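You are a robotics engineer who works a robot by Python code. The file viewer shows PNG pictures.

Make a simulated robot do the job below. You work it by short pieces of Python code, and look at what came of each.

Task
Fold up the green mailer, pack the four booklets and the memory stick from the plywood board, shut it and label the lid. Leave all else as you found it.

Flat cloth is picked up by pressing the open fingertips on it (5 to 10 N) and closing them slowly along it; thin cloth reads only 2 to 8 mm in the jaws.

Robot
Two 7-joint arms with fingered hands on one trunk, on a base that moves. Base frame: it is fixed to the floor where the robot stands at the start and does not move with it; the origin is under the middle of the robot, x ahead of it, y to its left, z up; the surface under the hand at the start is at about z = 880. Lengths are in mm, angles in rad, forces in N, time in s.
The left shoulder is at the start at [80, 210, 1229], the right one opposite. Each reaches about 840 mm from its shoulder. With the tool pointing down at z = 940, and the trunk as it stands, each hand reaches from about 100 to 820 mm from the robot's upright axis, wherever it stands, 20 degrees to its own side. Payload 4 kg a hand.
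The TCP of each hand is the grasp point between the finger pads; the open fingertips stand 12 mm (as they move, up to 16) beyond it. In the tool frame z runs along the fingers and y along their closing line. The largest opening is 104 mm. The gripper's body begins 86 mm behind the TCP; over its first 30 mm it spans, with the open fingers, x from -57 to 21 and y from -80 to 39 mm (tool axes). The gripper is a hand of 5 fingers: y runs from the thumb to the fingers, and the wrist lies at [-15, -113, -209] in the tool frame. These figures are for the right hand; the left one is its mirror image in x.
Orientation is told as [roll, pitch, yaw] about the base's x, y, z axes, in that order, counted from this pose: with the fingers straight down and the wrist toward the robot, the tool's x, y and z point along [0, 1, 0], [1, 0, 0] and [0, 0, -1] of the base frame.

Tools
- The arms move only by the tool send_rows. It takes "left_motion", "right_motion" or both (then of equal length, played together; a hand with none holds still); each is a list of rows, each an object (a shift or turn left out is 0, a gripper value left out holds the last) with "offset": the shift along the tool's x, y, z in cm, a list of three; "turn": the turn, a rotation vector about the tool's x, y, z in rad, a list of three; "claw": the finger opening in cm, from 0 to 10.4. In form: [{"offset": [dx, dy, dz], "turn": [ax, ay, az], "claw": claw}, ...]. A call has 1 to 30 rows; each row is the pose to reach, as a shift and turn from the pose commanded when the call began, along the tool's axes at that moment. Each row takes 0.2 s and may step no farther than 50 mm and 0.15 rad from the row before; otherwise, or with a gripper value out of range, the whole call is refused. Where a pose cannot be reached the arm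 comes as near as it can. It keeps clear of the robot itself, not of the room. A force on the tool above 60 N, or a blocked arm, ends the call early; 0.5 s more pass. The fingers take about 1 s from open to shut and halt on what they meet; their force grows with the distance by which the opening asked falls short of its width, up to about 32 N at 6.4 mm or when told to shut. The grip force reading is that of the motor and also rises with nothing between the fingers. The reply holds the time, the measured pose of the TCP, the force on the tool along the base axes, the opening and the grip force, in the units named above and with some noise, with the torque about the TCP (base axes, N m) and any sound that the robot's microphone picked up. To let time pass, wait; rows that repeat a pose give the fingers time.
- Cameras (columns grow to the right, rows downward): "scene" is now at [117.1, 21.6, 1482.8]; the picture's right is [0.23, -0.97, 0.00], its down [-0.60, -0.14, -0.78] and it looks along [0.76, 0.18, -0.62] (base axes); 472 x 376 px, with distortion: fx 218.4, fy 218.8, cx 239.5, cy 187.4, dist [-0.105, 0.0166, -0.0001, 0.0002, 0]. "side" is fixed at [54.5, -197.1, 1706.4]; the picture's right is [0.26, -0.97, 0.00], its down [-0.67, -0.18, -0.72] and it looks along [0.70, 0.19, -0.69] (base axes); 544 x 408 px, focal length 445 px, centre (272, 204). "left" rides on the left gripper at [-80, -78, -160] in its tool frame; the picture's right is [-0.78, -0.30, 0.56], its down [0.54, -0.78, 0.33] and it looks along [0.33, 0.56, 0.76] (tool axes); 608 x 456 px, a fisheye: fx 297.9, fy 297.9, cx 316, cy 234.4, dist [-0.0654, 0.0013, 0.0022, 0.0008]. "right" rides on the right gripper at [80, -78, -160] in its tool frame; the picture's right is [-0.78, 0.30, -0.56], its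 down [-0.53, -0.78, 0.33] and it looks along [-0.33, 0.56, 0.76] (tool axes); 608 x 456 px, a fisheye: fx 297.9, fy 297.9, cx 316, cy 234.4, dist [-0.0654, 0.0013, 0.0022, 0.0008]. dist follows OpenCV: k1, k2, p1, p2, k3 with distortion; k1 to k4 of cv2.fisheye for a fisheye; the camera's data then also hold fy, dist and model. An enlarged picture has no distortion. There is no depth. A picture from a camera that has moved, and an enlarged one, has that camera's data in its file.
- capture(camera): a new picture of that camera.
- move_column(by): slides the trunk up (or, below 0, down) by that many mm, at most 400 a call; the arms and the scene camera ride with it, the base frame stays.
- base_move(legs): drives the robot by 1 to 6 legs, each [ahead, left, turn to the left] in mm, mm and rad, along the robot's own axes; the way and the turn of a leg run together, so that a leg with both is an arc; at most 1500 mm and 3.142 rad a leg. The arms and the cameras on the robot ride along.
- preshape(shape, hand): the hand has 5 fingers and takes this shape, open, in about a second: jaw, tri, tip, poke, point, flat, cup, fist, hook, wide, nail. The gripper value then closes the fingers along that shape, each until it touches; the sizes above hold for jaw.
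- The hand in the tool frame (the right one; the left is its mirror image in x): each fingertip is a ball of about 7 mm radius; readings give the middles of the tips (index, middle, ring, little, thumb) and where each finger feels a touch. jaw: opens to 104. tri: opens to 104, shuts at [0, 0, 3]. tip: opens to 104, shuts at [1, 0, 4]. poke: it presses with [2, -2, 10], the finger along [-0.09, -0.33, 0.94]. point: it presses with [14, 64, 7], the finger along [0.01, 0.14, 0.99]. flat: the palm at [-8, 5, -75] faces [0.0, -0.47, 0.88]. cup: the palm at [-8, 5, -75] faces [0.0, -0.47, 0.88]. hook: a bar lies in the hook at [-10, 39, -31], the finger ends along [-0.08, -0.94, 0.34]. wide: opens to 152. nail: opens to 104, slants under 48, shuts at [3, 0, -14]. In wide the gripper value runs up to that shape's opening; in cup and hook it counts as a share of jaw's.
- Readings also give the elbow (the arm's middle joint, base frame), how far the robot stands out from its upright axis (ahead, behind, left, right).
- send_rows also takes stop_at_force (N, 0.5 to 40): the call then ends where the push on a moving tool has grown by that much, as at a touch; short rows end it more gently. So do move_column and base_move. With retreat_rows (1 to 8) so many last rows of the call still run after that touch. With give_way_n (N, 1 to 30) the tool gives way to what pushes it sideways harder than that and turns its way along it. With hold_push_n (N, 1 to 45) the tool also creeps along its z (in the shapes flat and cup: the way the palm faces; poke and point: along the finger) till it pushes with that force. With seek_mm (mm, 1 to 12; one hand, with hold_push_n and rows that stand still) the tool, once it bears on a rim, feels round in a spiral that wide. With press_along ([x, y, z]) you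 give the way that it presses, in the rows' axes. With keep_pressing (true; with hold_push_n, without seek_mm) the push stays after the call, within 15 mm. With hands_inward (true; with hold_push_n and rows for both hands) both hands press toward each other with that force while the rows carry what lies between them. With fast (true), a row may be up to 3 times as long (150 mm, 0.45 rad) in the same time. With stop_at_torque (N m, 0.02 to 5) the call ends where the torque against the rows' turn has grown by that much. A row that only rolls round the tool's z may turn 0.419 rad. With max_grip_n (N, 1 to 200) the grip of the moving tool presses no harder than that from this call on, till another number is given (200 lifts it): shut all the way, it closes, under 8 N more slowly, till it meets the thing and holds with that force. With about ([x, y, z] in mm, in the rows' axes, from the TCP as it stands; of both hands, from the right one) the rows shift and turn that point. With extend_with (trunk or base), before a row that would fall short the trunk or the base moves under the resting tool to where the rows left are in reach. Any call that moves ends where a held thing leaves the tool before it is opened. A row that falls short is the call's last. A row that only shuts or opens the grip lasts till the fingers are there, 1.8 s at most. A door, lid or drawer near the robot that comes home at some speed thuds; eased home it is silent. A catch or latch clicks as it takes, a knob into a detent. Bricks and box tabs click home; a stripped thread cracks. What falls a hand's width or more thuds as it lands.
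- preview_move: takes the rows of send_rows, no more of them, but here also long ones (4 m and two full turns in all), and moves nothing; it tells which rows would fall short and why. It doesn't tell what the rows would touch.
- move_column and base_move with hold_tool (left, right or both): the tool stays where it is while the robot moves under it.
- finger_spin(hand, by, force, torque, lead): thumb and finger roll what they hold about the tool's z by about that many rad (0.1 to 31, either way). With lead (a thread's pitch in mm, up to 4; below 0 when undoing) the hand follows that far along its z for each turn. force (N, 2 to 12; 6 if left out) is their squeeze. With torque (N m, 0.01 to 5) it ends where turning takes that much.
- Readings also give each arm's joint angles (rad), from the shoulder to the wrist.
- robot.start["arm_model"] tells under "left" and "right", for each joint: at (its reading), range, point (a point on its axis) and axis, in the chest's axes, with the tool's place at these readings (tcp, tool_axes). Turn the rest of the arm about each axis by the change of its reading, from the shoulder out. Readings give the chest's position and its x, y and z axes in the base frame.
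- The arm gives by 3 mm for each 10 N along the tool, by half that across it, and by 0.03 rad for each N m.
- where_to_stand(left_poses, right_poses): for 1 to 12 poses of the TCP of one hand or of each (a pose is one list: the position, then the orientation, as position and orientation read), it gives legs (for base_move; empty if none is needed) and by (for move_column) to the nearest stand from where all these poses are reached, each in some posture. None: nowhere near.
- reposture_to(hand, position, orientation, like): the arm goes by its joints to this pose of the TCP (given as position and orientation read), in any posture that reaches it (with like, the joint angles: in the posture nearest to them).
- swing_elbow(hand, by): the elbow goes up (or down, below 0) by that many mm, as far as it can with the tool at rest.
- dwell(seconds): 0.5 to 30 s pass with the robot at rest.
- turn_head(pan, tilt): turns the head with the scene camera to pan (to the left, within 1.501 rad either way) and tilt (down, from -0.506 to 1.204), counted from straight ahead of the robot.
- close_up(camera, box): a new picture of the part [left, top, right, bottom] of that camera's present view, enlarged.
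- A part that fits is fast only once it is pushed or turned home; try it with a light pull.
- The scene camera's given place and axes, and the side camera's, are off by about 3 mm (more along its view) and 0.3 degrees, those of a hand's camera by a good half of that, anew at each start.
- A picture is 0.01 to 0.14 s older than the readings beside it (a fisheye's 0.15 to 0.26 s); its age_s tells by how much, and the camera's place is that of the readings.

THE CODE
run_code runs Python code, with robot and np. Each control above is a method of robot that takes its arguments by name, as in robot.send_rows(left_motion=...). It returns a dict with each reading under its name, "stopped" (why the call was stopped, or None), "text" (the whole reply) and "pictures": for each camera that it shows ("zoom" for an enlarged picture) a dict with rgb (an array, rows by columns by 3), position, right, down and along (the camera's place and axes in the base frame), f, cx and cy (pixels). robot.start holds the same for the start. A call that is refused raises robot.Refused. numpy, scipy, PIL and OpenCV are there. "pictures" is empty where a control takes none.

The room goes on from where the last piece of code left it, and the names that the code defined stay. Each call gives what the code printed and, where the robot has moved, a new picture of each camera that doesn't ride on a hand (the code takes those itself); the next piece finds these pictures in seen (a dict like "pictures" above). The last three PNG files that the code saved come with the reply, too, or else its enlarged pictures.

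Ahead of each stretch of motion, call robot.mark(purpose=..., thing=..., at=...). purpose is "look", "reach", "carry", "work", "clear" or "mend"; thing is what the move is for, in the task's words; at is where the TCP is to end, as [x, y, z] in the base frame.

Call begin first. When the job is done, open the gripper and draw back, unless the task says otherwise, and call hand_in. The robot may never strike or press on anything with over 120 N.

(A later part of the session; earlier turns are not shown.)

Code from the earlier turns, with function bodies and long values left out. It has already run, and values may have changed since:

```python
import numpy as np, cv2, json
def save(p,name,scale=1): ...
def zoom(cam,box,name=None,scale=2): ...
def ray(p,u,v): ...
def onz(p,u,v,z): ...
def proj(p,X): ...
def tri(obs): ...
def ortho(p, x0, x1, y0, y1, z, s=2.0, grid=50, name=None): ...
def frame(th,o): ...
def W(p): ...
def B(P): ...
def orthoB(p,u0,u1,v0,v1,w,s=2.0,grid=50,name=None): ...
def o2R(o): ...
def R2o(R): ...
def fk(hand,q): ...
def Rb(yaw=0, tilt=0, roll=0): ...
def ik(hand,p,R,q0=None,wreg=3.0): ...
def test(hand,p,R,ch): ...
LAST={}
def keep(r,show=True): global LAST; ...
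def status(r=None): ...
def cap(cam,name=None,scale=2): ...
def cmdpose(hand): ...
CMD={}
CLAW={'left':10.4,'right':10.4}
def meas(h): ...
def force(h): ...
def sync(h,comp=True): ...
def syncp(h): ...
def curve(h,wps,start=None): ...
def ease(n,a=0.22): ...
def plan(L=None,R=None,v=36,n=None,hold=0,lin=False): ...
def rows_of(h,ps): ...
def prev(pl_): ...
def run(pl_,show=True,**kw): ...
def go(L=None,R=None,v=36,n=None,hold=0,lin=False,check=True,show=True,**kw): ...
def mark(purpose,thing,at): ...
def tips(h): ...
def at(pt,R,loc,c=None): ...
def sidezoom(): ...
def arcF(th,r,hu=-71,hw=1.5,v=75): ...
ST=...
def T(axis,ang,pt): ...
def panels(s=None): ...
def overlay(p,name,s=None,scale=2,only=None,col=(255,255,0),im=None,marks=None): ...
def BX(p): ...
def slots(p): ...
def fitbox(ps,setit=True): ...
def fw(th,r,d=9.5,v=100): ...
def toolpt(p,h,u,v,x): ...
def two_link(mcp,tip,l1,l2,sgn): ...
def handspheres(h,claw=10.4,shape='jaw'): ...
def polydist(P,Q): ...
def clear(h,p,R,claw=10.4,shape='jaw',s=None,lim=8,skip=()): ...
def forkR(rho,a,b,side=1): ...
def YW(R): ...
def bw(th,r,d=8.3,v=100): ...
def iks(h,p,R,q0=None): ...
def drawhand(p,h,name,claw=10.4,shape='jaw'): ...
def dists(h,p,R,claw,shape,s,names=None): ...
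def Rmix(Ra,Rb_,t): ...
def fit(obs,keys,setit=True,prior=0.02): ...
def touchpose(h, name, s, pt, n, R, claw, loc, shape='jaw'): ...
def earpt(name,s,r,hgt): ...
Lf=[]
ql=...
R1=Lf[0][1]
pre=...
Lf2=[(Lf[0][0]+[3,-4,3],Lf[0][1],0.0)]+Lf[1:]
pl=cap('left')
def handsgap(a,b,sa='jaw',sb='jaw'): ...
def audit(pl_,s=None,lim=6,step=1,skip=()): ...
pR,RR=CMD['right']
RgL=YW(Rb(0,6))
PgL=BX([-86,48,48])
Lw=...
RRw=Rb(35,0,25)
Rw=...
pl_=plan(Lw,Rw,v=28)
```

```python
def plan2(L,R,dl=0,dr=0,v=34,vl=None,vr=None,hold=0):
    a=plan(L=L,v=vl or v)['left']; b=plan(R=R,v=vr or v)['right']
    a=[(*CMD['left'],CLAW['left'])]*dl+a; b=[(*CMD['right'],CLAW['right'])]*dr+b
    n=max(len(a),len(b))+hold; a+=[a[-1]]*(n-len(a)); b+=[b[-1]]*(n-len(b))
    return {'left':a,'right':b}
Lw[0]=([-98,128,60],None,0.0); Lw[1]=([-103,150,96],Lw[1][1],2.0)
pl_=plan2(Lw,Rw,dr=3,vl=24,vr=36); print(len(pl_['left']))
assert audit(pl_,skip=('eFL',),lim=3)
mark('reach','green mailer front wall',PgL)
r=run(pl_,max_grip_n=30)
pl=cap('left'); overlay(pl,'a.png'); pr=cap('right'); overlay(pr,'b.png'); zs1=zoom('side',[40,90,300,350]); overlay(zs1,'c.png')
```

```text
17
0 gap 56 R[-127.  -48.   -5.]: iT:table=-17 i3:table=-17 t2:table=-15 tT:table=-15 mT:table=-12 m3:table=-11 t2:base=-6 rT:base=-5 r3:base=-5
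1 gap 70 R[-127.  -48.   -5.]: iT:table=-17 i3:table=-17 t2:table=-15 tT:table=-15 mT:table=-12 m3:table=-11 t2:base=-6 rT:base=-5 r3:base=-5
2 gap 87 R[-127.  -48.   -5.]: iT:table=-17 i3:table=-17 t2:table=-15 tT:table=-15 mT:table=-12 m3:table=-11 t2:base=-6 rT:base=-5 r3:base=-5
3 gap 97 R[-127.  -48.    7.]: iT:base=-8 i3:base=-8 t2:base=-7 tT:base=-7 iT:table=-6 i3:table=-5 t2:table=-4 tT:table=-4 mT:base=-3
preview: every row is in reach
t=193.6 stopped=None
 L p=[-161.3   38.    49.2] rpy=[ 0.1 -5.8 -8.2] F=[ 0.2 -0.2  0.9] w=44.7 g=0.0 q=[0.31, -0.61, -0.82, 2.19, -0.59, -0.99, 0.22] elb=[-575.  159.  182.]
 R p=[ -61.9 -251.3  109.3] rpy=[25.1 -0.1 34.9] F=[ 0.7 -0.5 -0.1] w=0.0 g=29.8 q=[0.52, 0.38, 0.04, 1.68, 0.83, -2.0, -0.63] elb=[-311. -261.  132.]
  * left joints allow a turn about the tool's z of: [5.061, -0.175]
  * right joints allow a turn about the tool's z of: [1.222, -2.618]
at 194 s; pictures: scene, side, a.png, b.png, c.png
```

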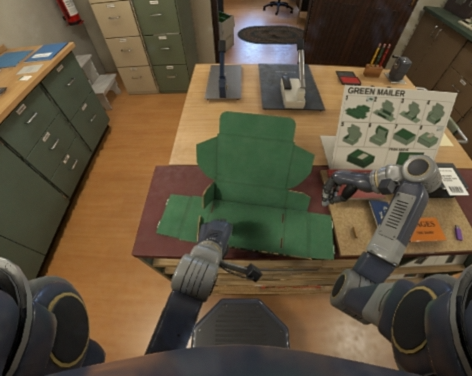

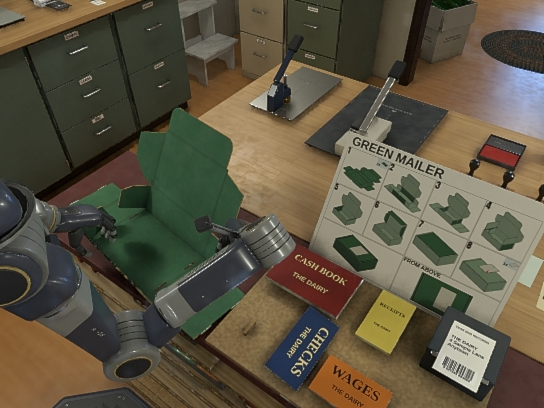

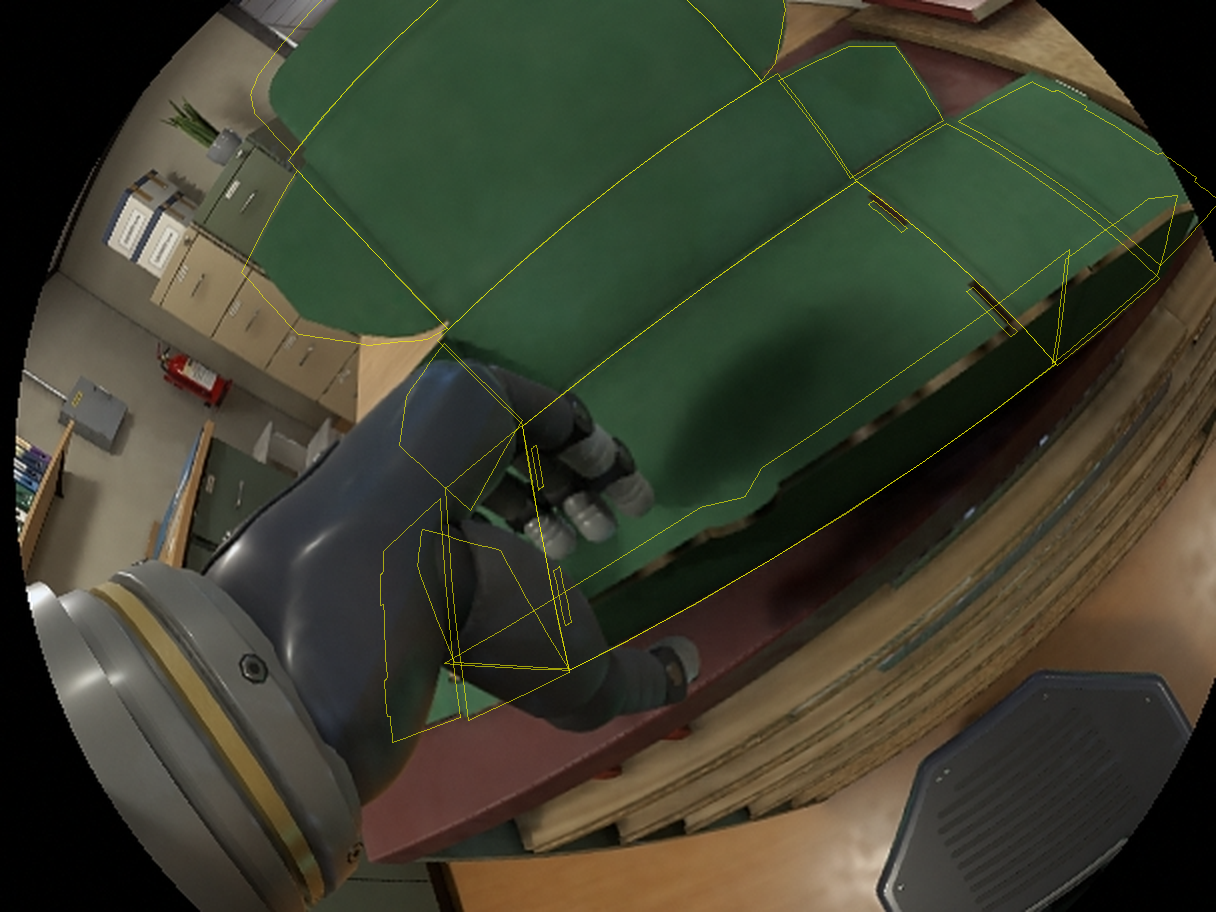

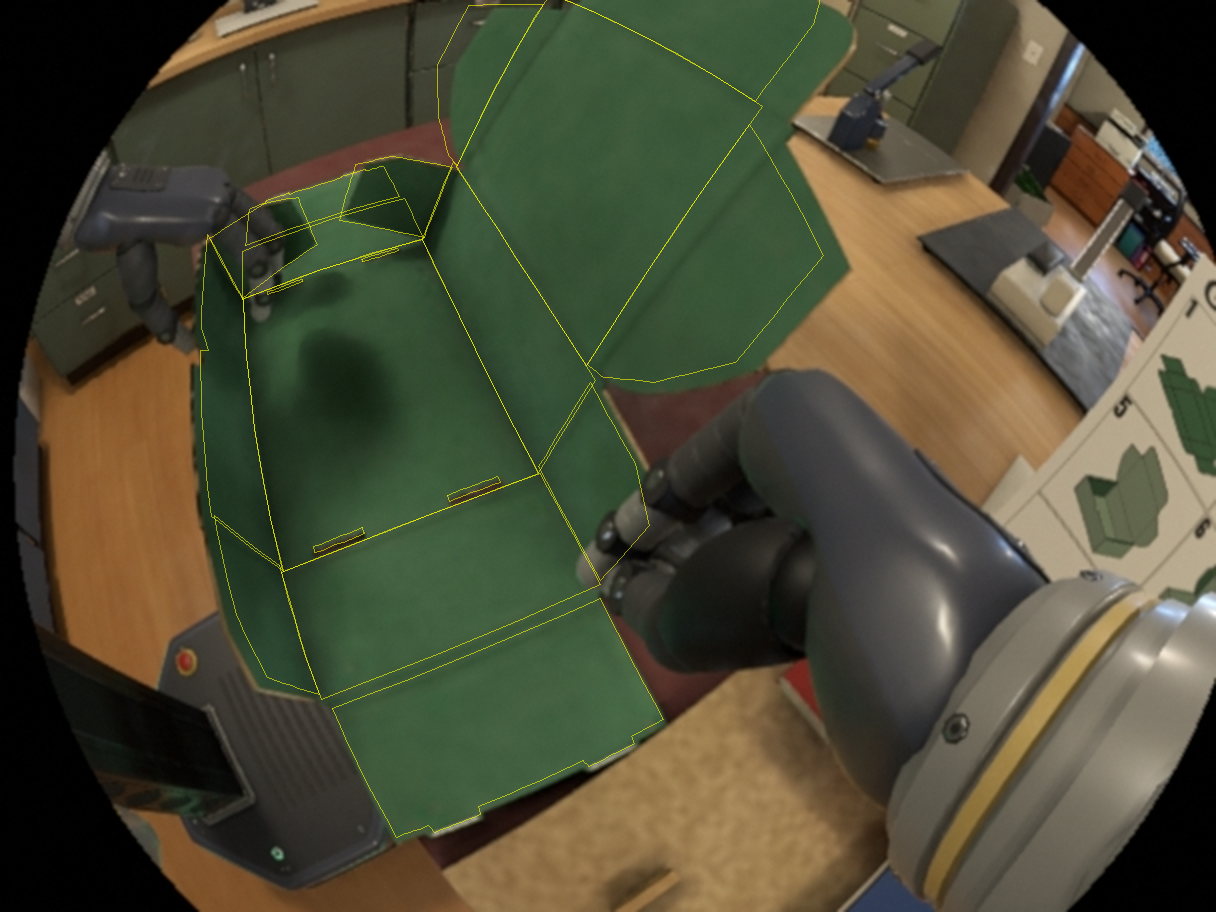

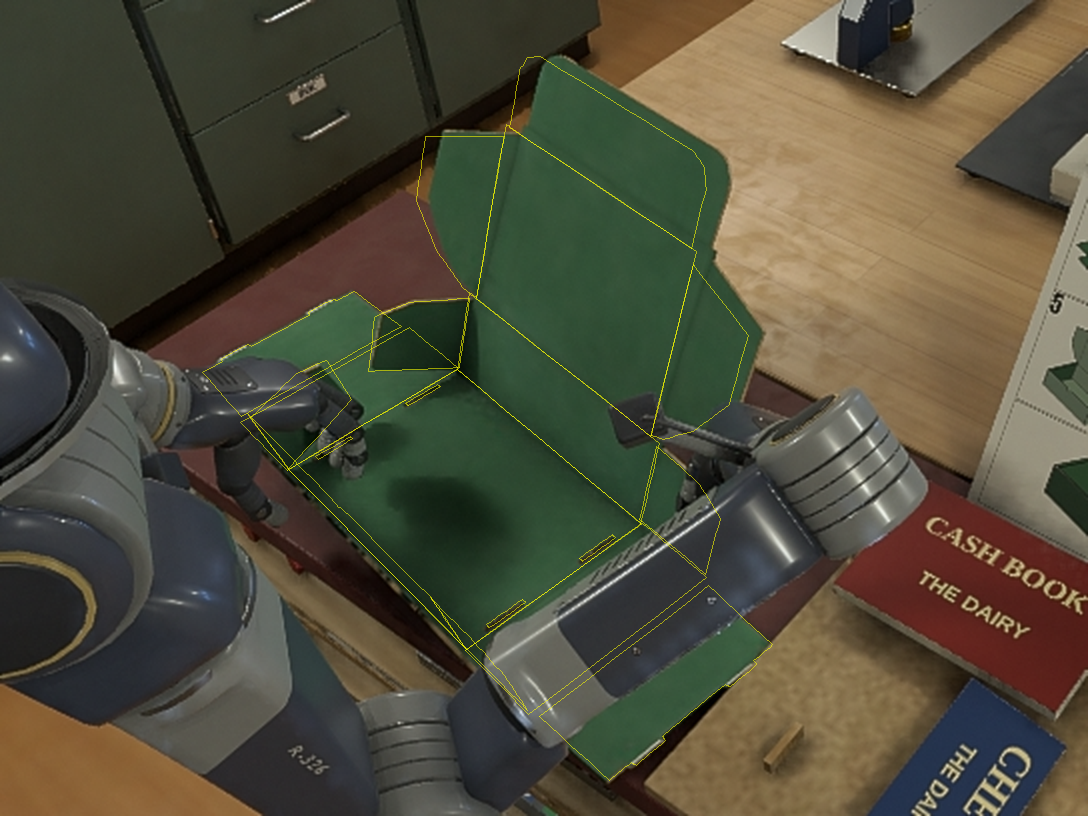

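```python
mark('carry','green mailer',[-163,53,49])
r=go([(CMD['left'][0],None,0.0)],n=2,hold=3,max_grip_n=25,check=False,show=False)
r=go([([-161,46,53],Rb(-3,6)),([-162,53,49],Rb(1,6))],n=7)
ST.update(u=-77,v=5,yaw=0,F=83,Bk=64)
pl=cap('left'); pr=cap('right'); zs1=zoom('side',[40,90,300,350]); fitbox([pl,pr,zs1]); overlay(pr,'b.png'); overlay(zs1,'c.png')
```

```text
preview: every row is in reach
t=198.4 stopped=None
 L p=[-162.4   51.2   50.2] rpy=[ 0.1 -6.1  1. ] F=[-0.2 -1.1  0.9] w=0.1 g=24.6 q=[0.39, -0.68, -0.87, 2.18, -0.76, -0.97, 0.38] elb=[-588.  138.  195.]
 R p=[ -61.6 -250.8  108.9] rpy=[25.2 -0.1 34.9] F=[0.3 0.6 0.1] w=0.0 g=30.3 q=[0.52, 0.38, 0.04, 1.68, 0.83, -1.99, -0.63] elb=[-316. -260.  137.]
  * left_touch: [[-5.0, -1.9, 4.1], [11.3, -1.8, 3.0], [28.3, -2.8, -0.1], [42.7, -4.0, -11.5], [0.5, -4.4, 0.2]]
  * left joints allow a turn about the tool's z of: [2.094, 0.0]
[((41.5, -116), [-31.4, -108.3]), ((41.5, -116), [-34.0, -110.6]), ((-41.5, -116), [-116.9, -111.6]), ((41.5, -116), [-36.2, -107.9]), ((-41.5, -116), [-119.8, -110.0])]
box [-78.5   6.1] 1.3 res 3.1
at 198 s; pictures: scene, side, b.png, c.png
```

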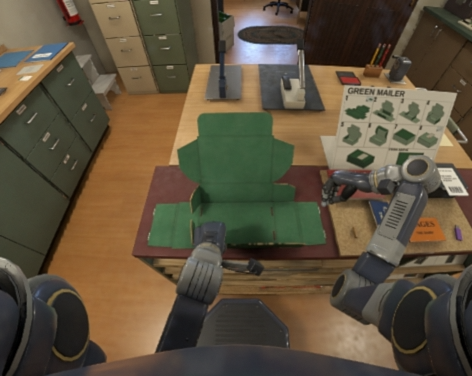

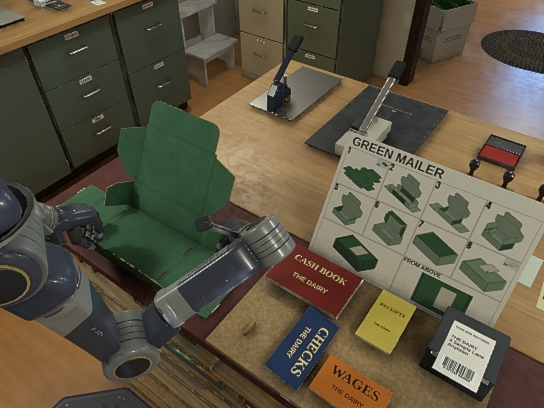

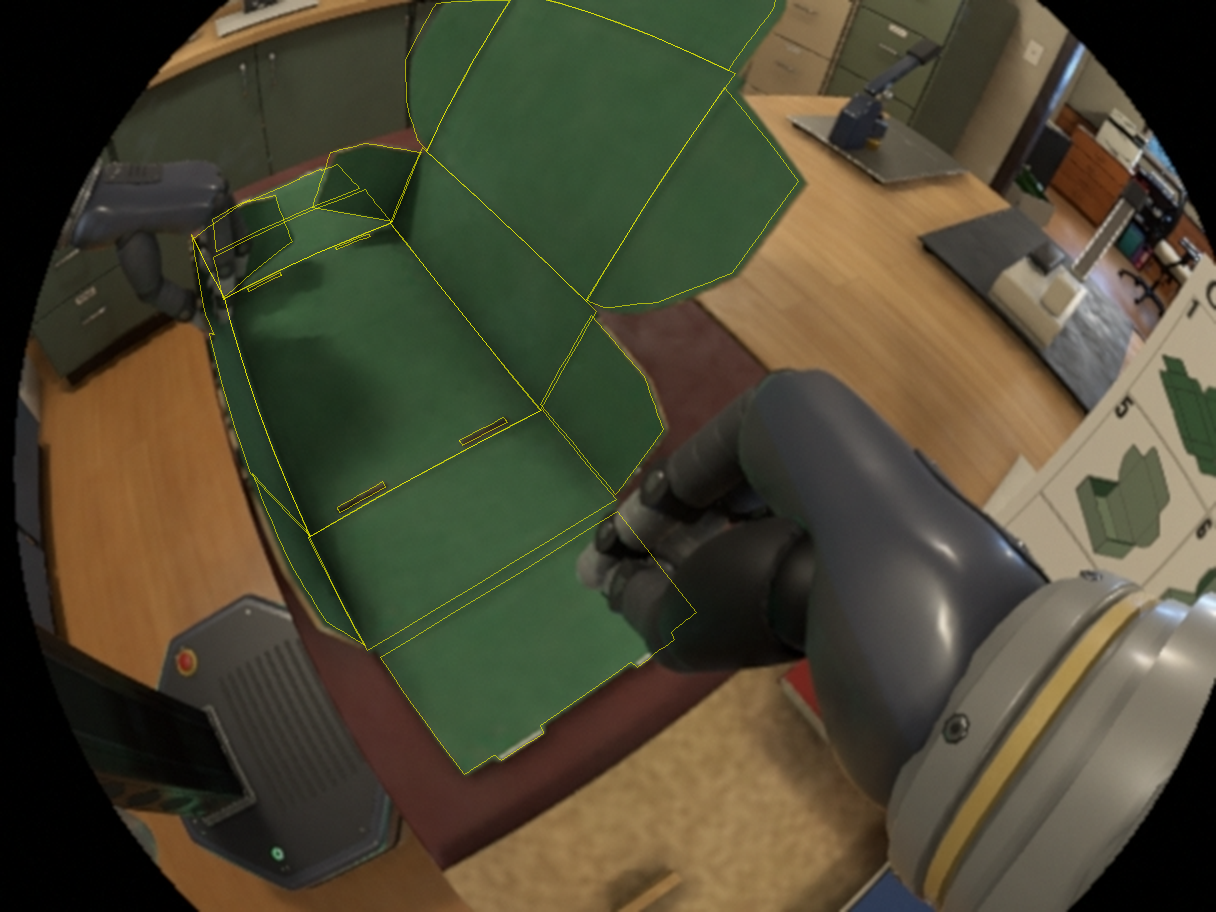

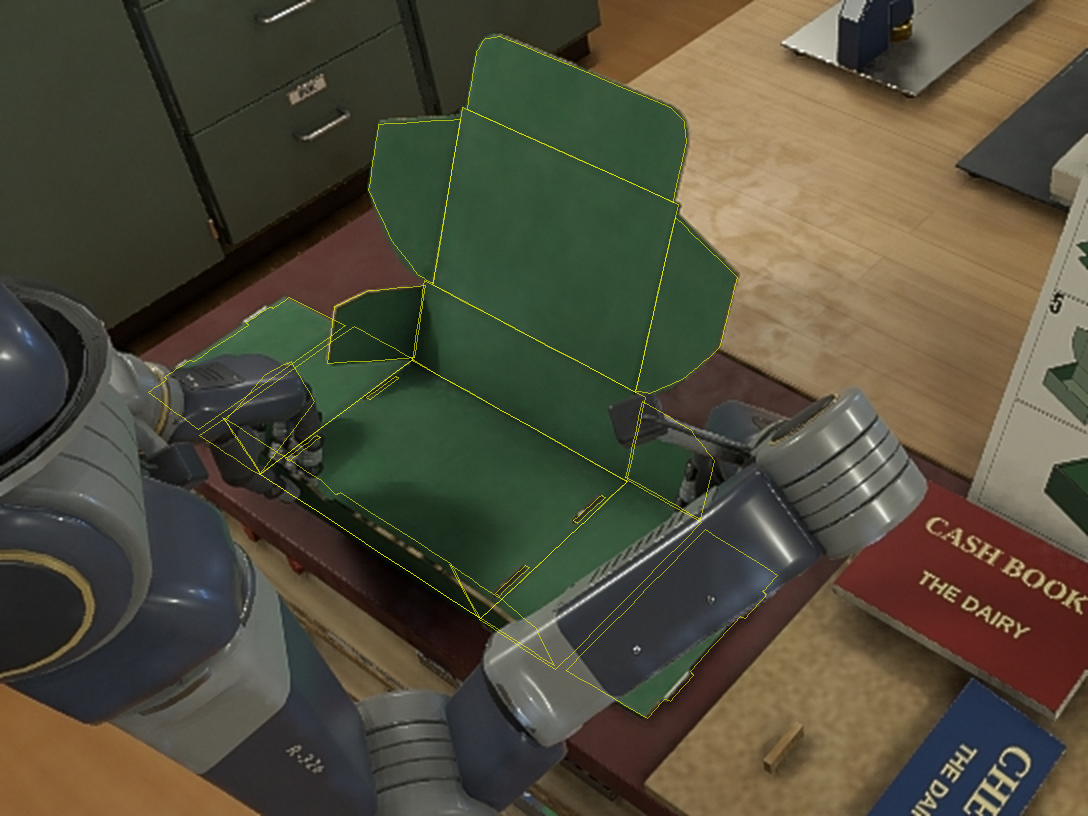

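```python
ST.update(u=-77,v=5,yaw=1.3,F=78)
def YR(rho,a,b):
    M=np.diag([1,-1,1.]); R=M@forkR(rho,a,b); R[:,0]*=-1; return YW(R)
Rb_=[]; q=np.array(LAST['right_joint angles'])
for ph,rho,a,b,r_,db in [(0,68,14,32,44,0),(25,70,10,36,48,8),(50,74,3,44,52,8),(72,76,-4,48,54,5),(95,77,-8,52,54,2),(117,78,-12,55,52,0),(142,80,-15,57,52,-2)]:
    s=dict(eBR=ph,Bk=ST['Bk']+db); R=YR(rho,a,b); pt,n=earpt('eBR',s,r_,35)
    p=touchpose('right','eBR',s,pt,n,R,0.0,[-3,4,4])
    if not Rb_: preB=(p+n*10,R,0.0)
    Rb_.append((p,R,0.0)); q,t=iks('right',p,R,q); print(ph,np.round(p),np.round(n,1),t,'\n   ',clear('right',p,R,0.0,s=s,lim=12))
Rf_=[]
for ph,R,r_,df in [(0,Rb(22,0,22),48,0),(30,Rb(22,0,22),52,0),(60,Rb(25,0,22),52,0),(90,Rb(30,0,22),52,0),(115,Rb(35,0,22),52,0),(142,Rb(40,0,22),52,0)]:
    s=dict(eFR=ph,eBR=74); R=YW(R); pt,n=earpt('eFR',s,r_,44)
    p=touchpose('right','eFR',s,pt,n,R,0.0,[3,4,4]); Rf_.append((p,R,0.0)); q,t=iks('right',p,R,q)
    print(ph,np.round(p),'gap',round(handsgap((*CMD['left'],0),(p,R,0))),t,'\n   ',clear('right',p,R,0.0,s=s,lim=12))
app=[([10,-240,85],Rmix(CMD['right'][1],preB[1],0.6)),(preB[0]+[6,-38,6],preB[1]),preB]
pl_=plan(R=app,v=30); audit(pl_,lim=10)
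for a in pl_['right'][-4:]:
    N,P,Rr=handspheres('right',0); X=a[0]+P@a[1].T; m=X[:,1]-Rr<-300; print('lowest over board',np.round((X[m,2]-Rr[m]).min()),'max u',np.round((X[m,0]+Rr[m]).max()))
```

```text
0 [  50. -158.   24.] [ 0.9  0.  -0.4] ik 0/0.00 q=[0.3, 0.6, 0.1, 0.8, 0.8, -1.6, 0.0] elb=[-242. -258.  164.] wr=[  40. -361.  148.] 
    l2:table=-17 l3:table=-16 lT:table=-15 l1:table=-12 r2:table=-10 r3:table=-10 rT:table=-8 r1:table=-8 palm:table=-3
25 [  14. -166.   41.] [ 0.9 -0.4 -0.3] ik 0/0.00 q=[0.3, 0.4, 0.1, 1.2, 0.8, -1.7, 0.1] elb=[-287. -247.  140.] wr=[ -11. -358.  180.] 
    t1:eBR=-1 t2:eBR=1 tT:eBR=2 lT:table=4 l3:table=5 l2:table=5 lT:iR=6 l3:iR=6 lT:sR=8
50 [ -13. -160.   50.] [ 0.6 -0.8 -0.2] ik 0/0.00 q=[0.2, 0.2, 0.1, 1.5, 0.7, -1.6, 0.1] elb=[-341. -231.  124.] wr=[ -70. -326.  211.] 
    t2:eBR=-1 tT:eBR=-0 t1:eBR=3 iT:eBR=6 i3:eBR=6
72 [ -29. -143.   57.] [ 0.3 -0.9 -0.1] ik 0/0.00 q=[0.2, 0.1, 0.1, 1.8, 0.7, -1.4, 0.1] elb=[-389. -219.  119.] wr=[-116. -291.  223.] 
    t2:eBR=-1 tT:eBR=-1 iT:eBR=0 i3:eBR=1 t1:eBR=9
95 [ -35. -122.   61.] [-0.1 -1.   0. ] ik 0/0.00 q=[0.1, -0.0, -0.0, 1.9, 0.6, -1.3, 0.2] elb=[-414. -217.  120.] wr=[-138. -254.  231.] 
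    iT:eBR=-1 i3:eBR=-1 t2:eBR=3 tT:eBR=3 i2:eBR=7 mT:eBR=12
117 [ -31. -101.   61.] [-0.4 -0.9  0.2] ik 0/0.00 q=[0.1, -0.1, -0.1, 1.9, 0.4, -1.2, 0.3] elb=[-431. -218.  121.] wr=[-151. -220.  230.] 
    iT:eBR=-1 i3:eBR=-1 i2:eBR=3 t2:eBR=7 tT:eBR=7 mT:eBR=10 m3:eBR=10
142 [-21. -79.  57.] [-0.7 -0.6  0.4] ik 0/0.00 q=[0.0, -0.1, -0.1, 1.9, 0.3, -1.0, 0.4] elb=[-439. -222.  122.] wr=[-156. -189.  220.] 
    iT:eBR=-0 i3:eBR=0 i2:eBR=1 m2:eBR=5 m3:eBR=6 mT:eBR=6 t2:eBR=10 tT:eBR=11
0 [-216. -171.   36.] gap 112 ik 0/0.00 q=[0.0, -0.5, 0.4, 2.2, 0.9, -1.4, -0.6] elb=[-566. -209.  173.] wr=[-284. -300.  224.] 
    r1:eFR=-0 r2:eFR=0 m1:eFR=2 m2:eFR=2
30 [-165. -183.   47.] gap 122 ik 0/0.00 q=[-0.0, -0.3, 0.4, 2.1, 0.8, -1.5, -0.6] elb=[-499. -213.  138.] wr=[-232. -312.  235.] 
    m2:eFR=-0 i2:eFR=1 m1:eFR=4 i1:eFR=6 i3:eFR=6 m3:eFR=7
60 [-130. -166.   54.] gap 119 ik 0/0.00 q=[-0.1, -0.1, 0.4, 2.0, 0.7, -1.6, -0.5] elb=[-455. -216.  125.] wr=[-191. -299.  243.] 
    i2:eFR=-0 i3:eFR=0 m2:eFR=8 m3:eFR=8 iT:eFR=10 i1:eFR=11
90 [-112. -136.   58.] gap 106 ik 0/0.00 q=[-0.1, -0.1, 0.3, 2.0, 0.7, -1.6, -0.5] elb=[-429. -217.  121.] wr=[-161. -273.  246.] 
    i2:eFR=-0 i3:eFR=0 iT:eFR=3
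115 [-113. -109.   58.] gap 91 ik 0/0.00 q=[-0.2, -0.0, 0.3, 2.0, 0.7, -1.6, -0.5] elb=[-421. -218.  120.] wr=[-150. -250.  246.] 
    iT:eFR=-0 i3:eFR=0 i2:eFR=3 t2:eFR=7 tT:eFR=7
142 [-125.  -86.   55.] gap 72 ik 0/0.00 q=[-0.2, -0.0, 0.2, 2.0, 0.7, -1.6, -0.5] elb=[-424. -221.  121.] wr=[-150. -230.  244.] 
    iT:eFR=-1 i3:eFR=-1 t2:eFR=0 tT:eFR=1 t1:eFR=7 i2:eFR=8
9 gap 307 R[  54. -217.   44.]: l2:table=5 lT:table=5 l3:table=6
10 gap 303 R[  64. -202.   29.]: l2:table=-11 l3:table=-11 lT:table=-10 l1:table=-7 r2:table=-5 r3:table=-5 rT:table=-3 r1:table=-2 palm:table=3
11 gap 292 R[  64. -186.   23.]: l2:table=-17 l3:table=-17 lT:table=-16 l1:table=-13 r2:table=-11 r3:table=-11 rT:table=-9 r1:table=-9 palm:table=-4
12 gap 278 R[  61. -168.   21.]: l2:table=-20 l3:table=-20 lT:table=-19 l1:table=-16 r2:table=-14 r3:table=-13 rT:table=-11 r1:table=-11 palm:table=-6
13 gap 268 R[  59. -157.   20.]: l2:table=-21 l3:table=-20 lT:table=-19 l1:table=-17 r2:table=-15 r3:table=-14 rT:table=-12 r1:table=-12 palm:table=-7
preview: every row is in reach
lowest over board 3.0 max u 121.0
lowest over board 21.0 max u 118.0
lowest over board 31.0 max u 115.0
lowest over board 42.0 max u 108.0
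at 198 s; pictures: scene, side
```

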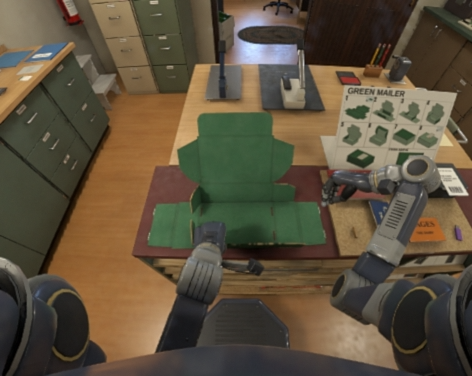

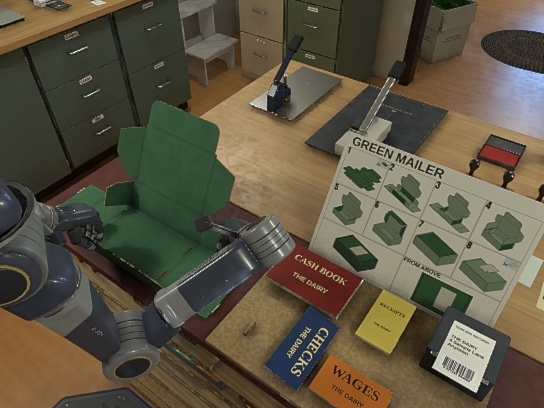

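```python
Rb_=[]; q=np.array(LAST['right_joint angles'])
for ph,rho,a,b,r_,db in [(0,68,18,34,56,0),(25,70,12,37,54,7),(50,74,4,44,54,8),(72,76,-4,48,54,5),(95,77,-8,52,54,2),(117,78,-12,55,52,0),(142,80,-15,57,52,-2)]:
    s=dict(eBR=ph,Bk=ST['Bk']+db); R=YR(rho,a,b); pt,n=earpt('eBR',s,r_,35 if ph>30 else 50)
    if ph<60: n=n*[1,1,0]/np.hypot(n[0],n[1]); pt[2]=52
    p=touchpose('right','eBR',s,pt,n,R,0.0,[-3,4,4])
    if not Rb_: preB=(p+n*10,R,0.0)
    Rb_.append((p,R,0.0)); q,t=iks('right',p,R,q); print(ph,np.round(p),t,'\n   ',clear('right',p,R,0.0,s=s,lim=12))
app=[([15,-245,92],Rmix(CMD['right'][1],preB[1],0.6)),(preB[0]+[4,-32,8],preB[1]),preB]
pl_=plan(R=app,v=30); ok=audit(pl_,lim=10)
for a in pl_['right'][-6:]:
    N,P,Rr=handspheres('right',0); X=a[0]+P@a[1].T; m=X[:,1]-Rr<-305; print('lowest over board',np.round((X[m,2]-Rr[m]).min()),'max u',np.round((X[m,0]+Rr[m]).max()))
```

```text
0 [  50. -170.   58.] ik 0/0.00 q=[0.3, 0.7, 0.1, 0.8, 0.8, -1.7, 0.0] elb=[-223. -266.  177.] wr=[  58. -372.  184.] 
    t2:eBR=-1 tT:eBR=-1
25 [  16. -171.   58.] ik 0/0.00 q=[0.3, 0.5, 0.1, 1.2, 0.8, -1.7, 0.1] elb=[-274. -251.  146.] wr=[  -0. -363.  199.] 
    t2:eBR=-1 tT:eBR=-1 iT:eBR=11 i3:eBR=11 t1:eBR=11
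50 [ -14. -162.   58.] ik 0/0.00 q=[0.2, 0.3, 0.1, 1.6, 0.7, -1.6, 0.1] elb=[-335. -233.  125.] wr=[ -66. -330.  219.] 
    t2:eBR=-1 tT:eBR=-1 iT:eBR=6 i3:eBR=6 t1:eBR=8
72 [ -29. -143.   57.] ik 0/0.00 q=[0.2, 0.1, 0.1, 1.8, 0.7, -1.4, 0.1] elb=[-389. -219.  119.] wr=[-116. -291.  223.] 
    t2:eBR=-1 tT:eBR=-1 iT:eBR=0 i3:eBR=1 t1:eBR=9
95 [ -35. -122.   61.] ik 0/0.00 q=[0.1, -0.0, -0.0, 1.9, 0.6, -1.3, 0.2] elb=[-414. -217.  120.] wr=[-138. -254.  231.] 
    iT:eBR=-1 i3:eBR=-1 t2:eBR=3 tT:eBR=3 i2:eBR=7 mT:eBR=12
117 [ -31. -101.   61.] ik 0/0.00 q=[0.1, -0.1, -0.1, 1.9, 0.4, -1.2, 0.3] elb=[-431. -218.  121.] wr=[-151. -220.  230.] 
    iT:eBR=-1 i3:eBR=-1 i2:eBR=3 t2:eBR=7 tT:eBR=7 mT:eBR=10 m3:eBR=10
142 [-21. -79.  57.] ik 0/0.00 q=[0.0, -0.1, -0.1, 1.9, 0.3, -1.0, 0.4] elb=[-439. -222.  122.] wr=[-156. -189.  220.] 
    iT:eBR=-0 i3:eBR=0 i2:eBR=1 m2:eBR=5 m3:eBR=6 mT:eBR=6 t2:eBR=10 tT:eBR=11
12 gap 272 R[  60. -169.   58.]: t2:eBR=9 tT:eBR=9
preview: every row is in reach
lowest over board 68.0 max u 106.0
lowest over board 59.0 max u 119.0
lowest over board 45.0 max u 127.0
lowest over board 50.0 max u 131.0
lowest over board 71.0 max u 129.0
lowest over board 81.0 max u 127.0
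at 198 s; pictures: scene, side
```

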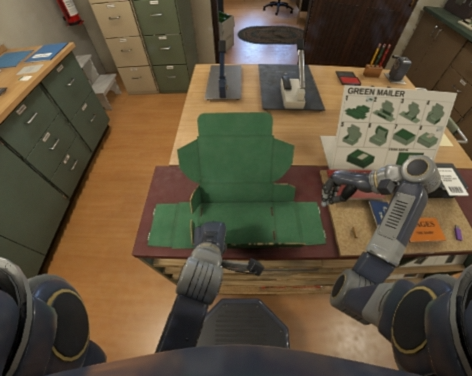

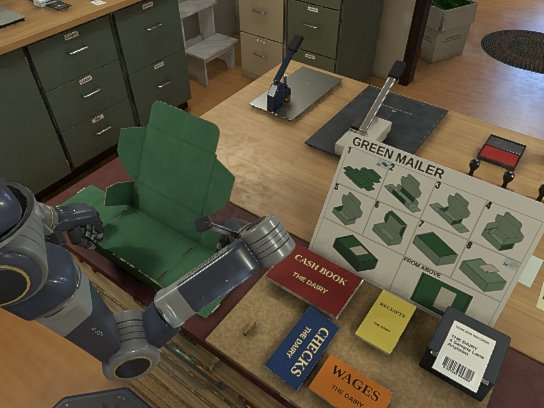

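```python
for i,(ph,rho,a,b,r_,db) in enumerate([(0,68,18,36,54,0),(25,70,12,38,54,7),(50,74,4,44,54,8)]):
    s=dict(eBR=ph,Bk=ST['Bk']+db); R=YR(rho,a,b); pt,n=earpt('eBR',s,r_,42); n=n*[1,1,0]/np.hypot(n[0],n[1]); pt[2]=43
    p=touchpose('right','eBR',s,pt,n,R,0.0,[-3,4,4]); Rb_[i]=(p,R,0.0); print(np.round(p),clear('right',p,R,0.0,s=s,lim=12))
    if i==0: preB=(p+n*10,R,0.0)
app=[([20,-232,108],Rmix(CMD['right'][1],preB[1],0.6)),(preB[0]+[2,-22,24],preB[1]),preB]
pl_=plan(R=app,v=30); ok=audit(pl_,lim=8)
low=[]
for a in pl_['right']:
    N,P,Rr=handspheres('right',0); X=a[0]+P@a[1].T; m=X[:,1]-Rr<-305; low.append(round((X[m,2]-Rr[m]).min()))
print(low)
assert ok and min(low)>55
mark('work','green mailer',CMD['left'][0])
r=go([(CMD['left'][0],None)],n=2,hold=1,hold_push_n=11,keep_pressing=True,max_grip_n=32,press_along=(CMD['left'][1].T@[0,0,-1.]).tolist(),check=False,show=False)
mark('reach','green mailer back right ear',preB[0])
r=run(pl_,max_grip_n=6)
pr=cap('right'); overlay(pr,'b.png')
```

```text
[  48. -168.   49.] t2:eBR=-1 tT:eBR=-1 l2:table=9 l3:table=10 t1:eBR=11 lT:table=11
[  13. -171.   49.] t2:eBR=-1 tT:eBR=-0 t1:eBR=4 iT:eBR=11 i3:eBR=11
[ -13. -160.   49.] t2:eBR=-1 tT:eBR=-0 t1:eBR=3 iT:eBR=6 i3:eBR=6
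preview: every row is in reach
[145, 141, 135, 128, 121, 113, 106, 95, 78, 73, 72, 85, 76]
t=202.3 stopped=None
 L p=[-161.5   50.5   48. ] rpy=[ 0.  -6.5  0.9] F=[-0.6  0.3 11. ] w=0.0 g=31.7 q=[0.39, -0.68, -0.87, 2.17, -0.77, -0.96, 0.38] elb=[-585.  141.  197.]
 R p=[  57.1 -167.8   48.7] rpy=[61.9 31.7 18.7] F=[ 0.   0.8 -0.2] w=0.0 g=5.6 q=[0.27, 0.73, 0.11, 0.77, 0.78, -1.71, 0.02] elb=[-217. -262.  183.]
  * left_still pressing with: 11
  * left_touch: [[-5.7, -3.1, 4.3], [11.3, -3.2, 2.7], [28.4, -2.4, 0.7], [42.2, -4.0, -11.9], [0.0, -6.1, 0.3]]
  * right joints allow a turn about the tool's z of: [1.396, -0.698]
at 203 s; pictures: scene, side, b.png
```

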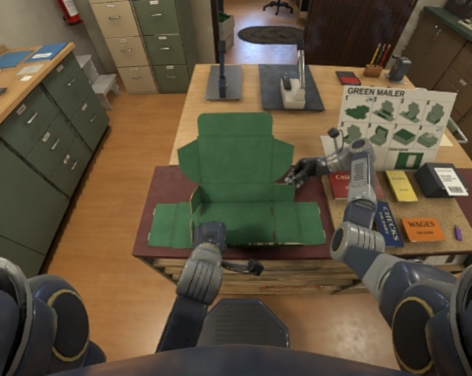

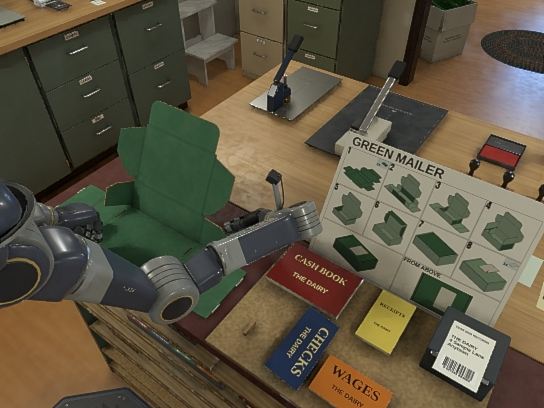

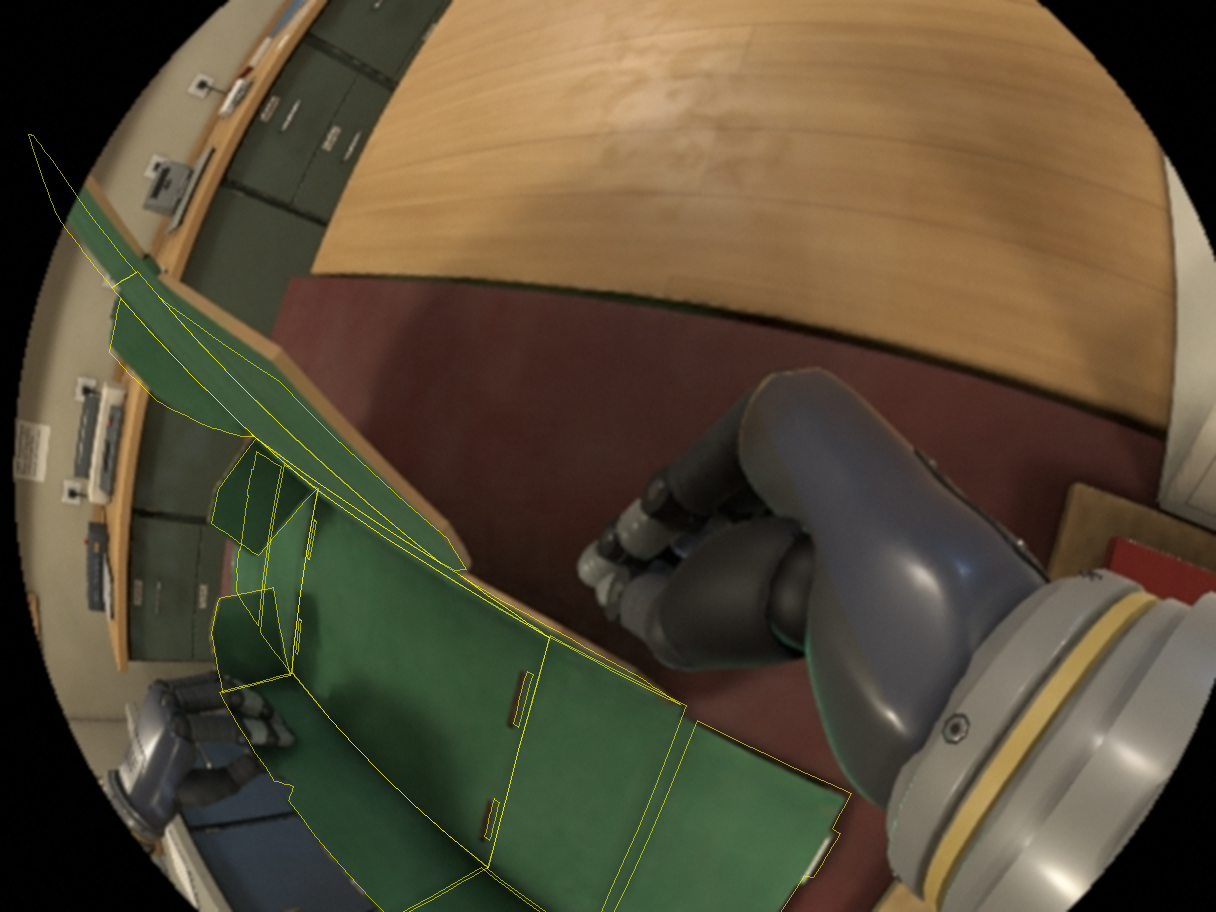

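```python
import inspect
print(ST)
print('L',meas('left'));print('R',meas('right'))
for w in Rb_: print(np.round(w[0],1), w[2])
print('--')
for w in Rf_: print(np.round(w[0],1), w[2])
z=zoom('side',[40,90,300,350],'a.png')
```

```text
{'u': -77, 'v': 5, 'yaw': 1.3, 'pitch': 0, 'roll': 0, 'w': 0, 'F': 78, 'Bk': 64, 'lid': np.float64(-1.0423540308925923), 'tuck': 0, 'eFL': 75, 'eFR': 0, 'eBL': 72, 'eBR': 0, 'sL': 0, 'sR': 0, 'pL': 0, 'pR': 0, 'iL': 0, 'iR': 0, 'dL': np.float64(27.953941547080895), 'dR': 0}
L (array([-161.5,   50.5,   48. ]), array([[-0. ,  1. ,  0.1],
       [ 1. ,  0. ,  0. ],
       [ 0. ,  0.1, -1. ]]))
R (array([  57.1, -167.8,   48.7]), array([[ 0.3,  0.8, -0.5],
       [ 0.6,  0.3,  0.8],
       [ 0.8, -0.5, -0.4]]))
[  48.  -167.5   49. ] 0.0
[  13.2 -170.8   49. ] 0.0
[ -13.4 -160.    48.9] 0.0
[ -29.  -143.2   56.7] 0.0
[ -34.5 -122.    61.3] 0.0
[ -31.4 -101.2   61.2] 0.0
[-21.1 -78.8  57. ] 0.0
--
[-216.1 -170.7   35.9] 0.0
[-164.7 -182.5   46.8] 0.0
[-129.8 -165.9   54.2] 0.0
[-112.4 -135.5   57.9] 0.0
[-112.8 -108.6   57.9] 0.0
[-125.2  -85.5   55.3] 0.0
at 205 s; pictures: a.png
```

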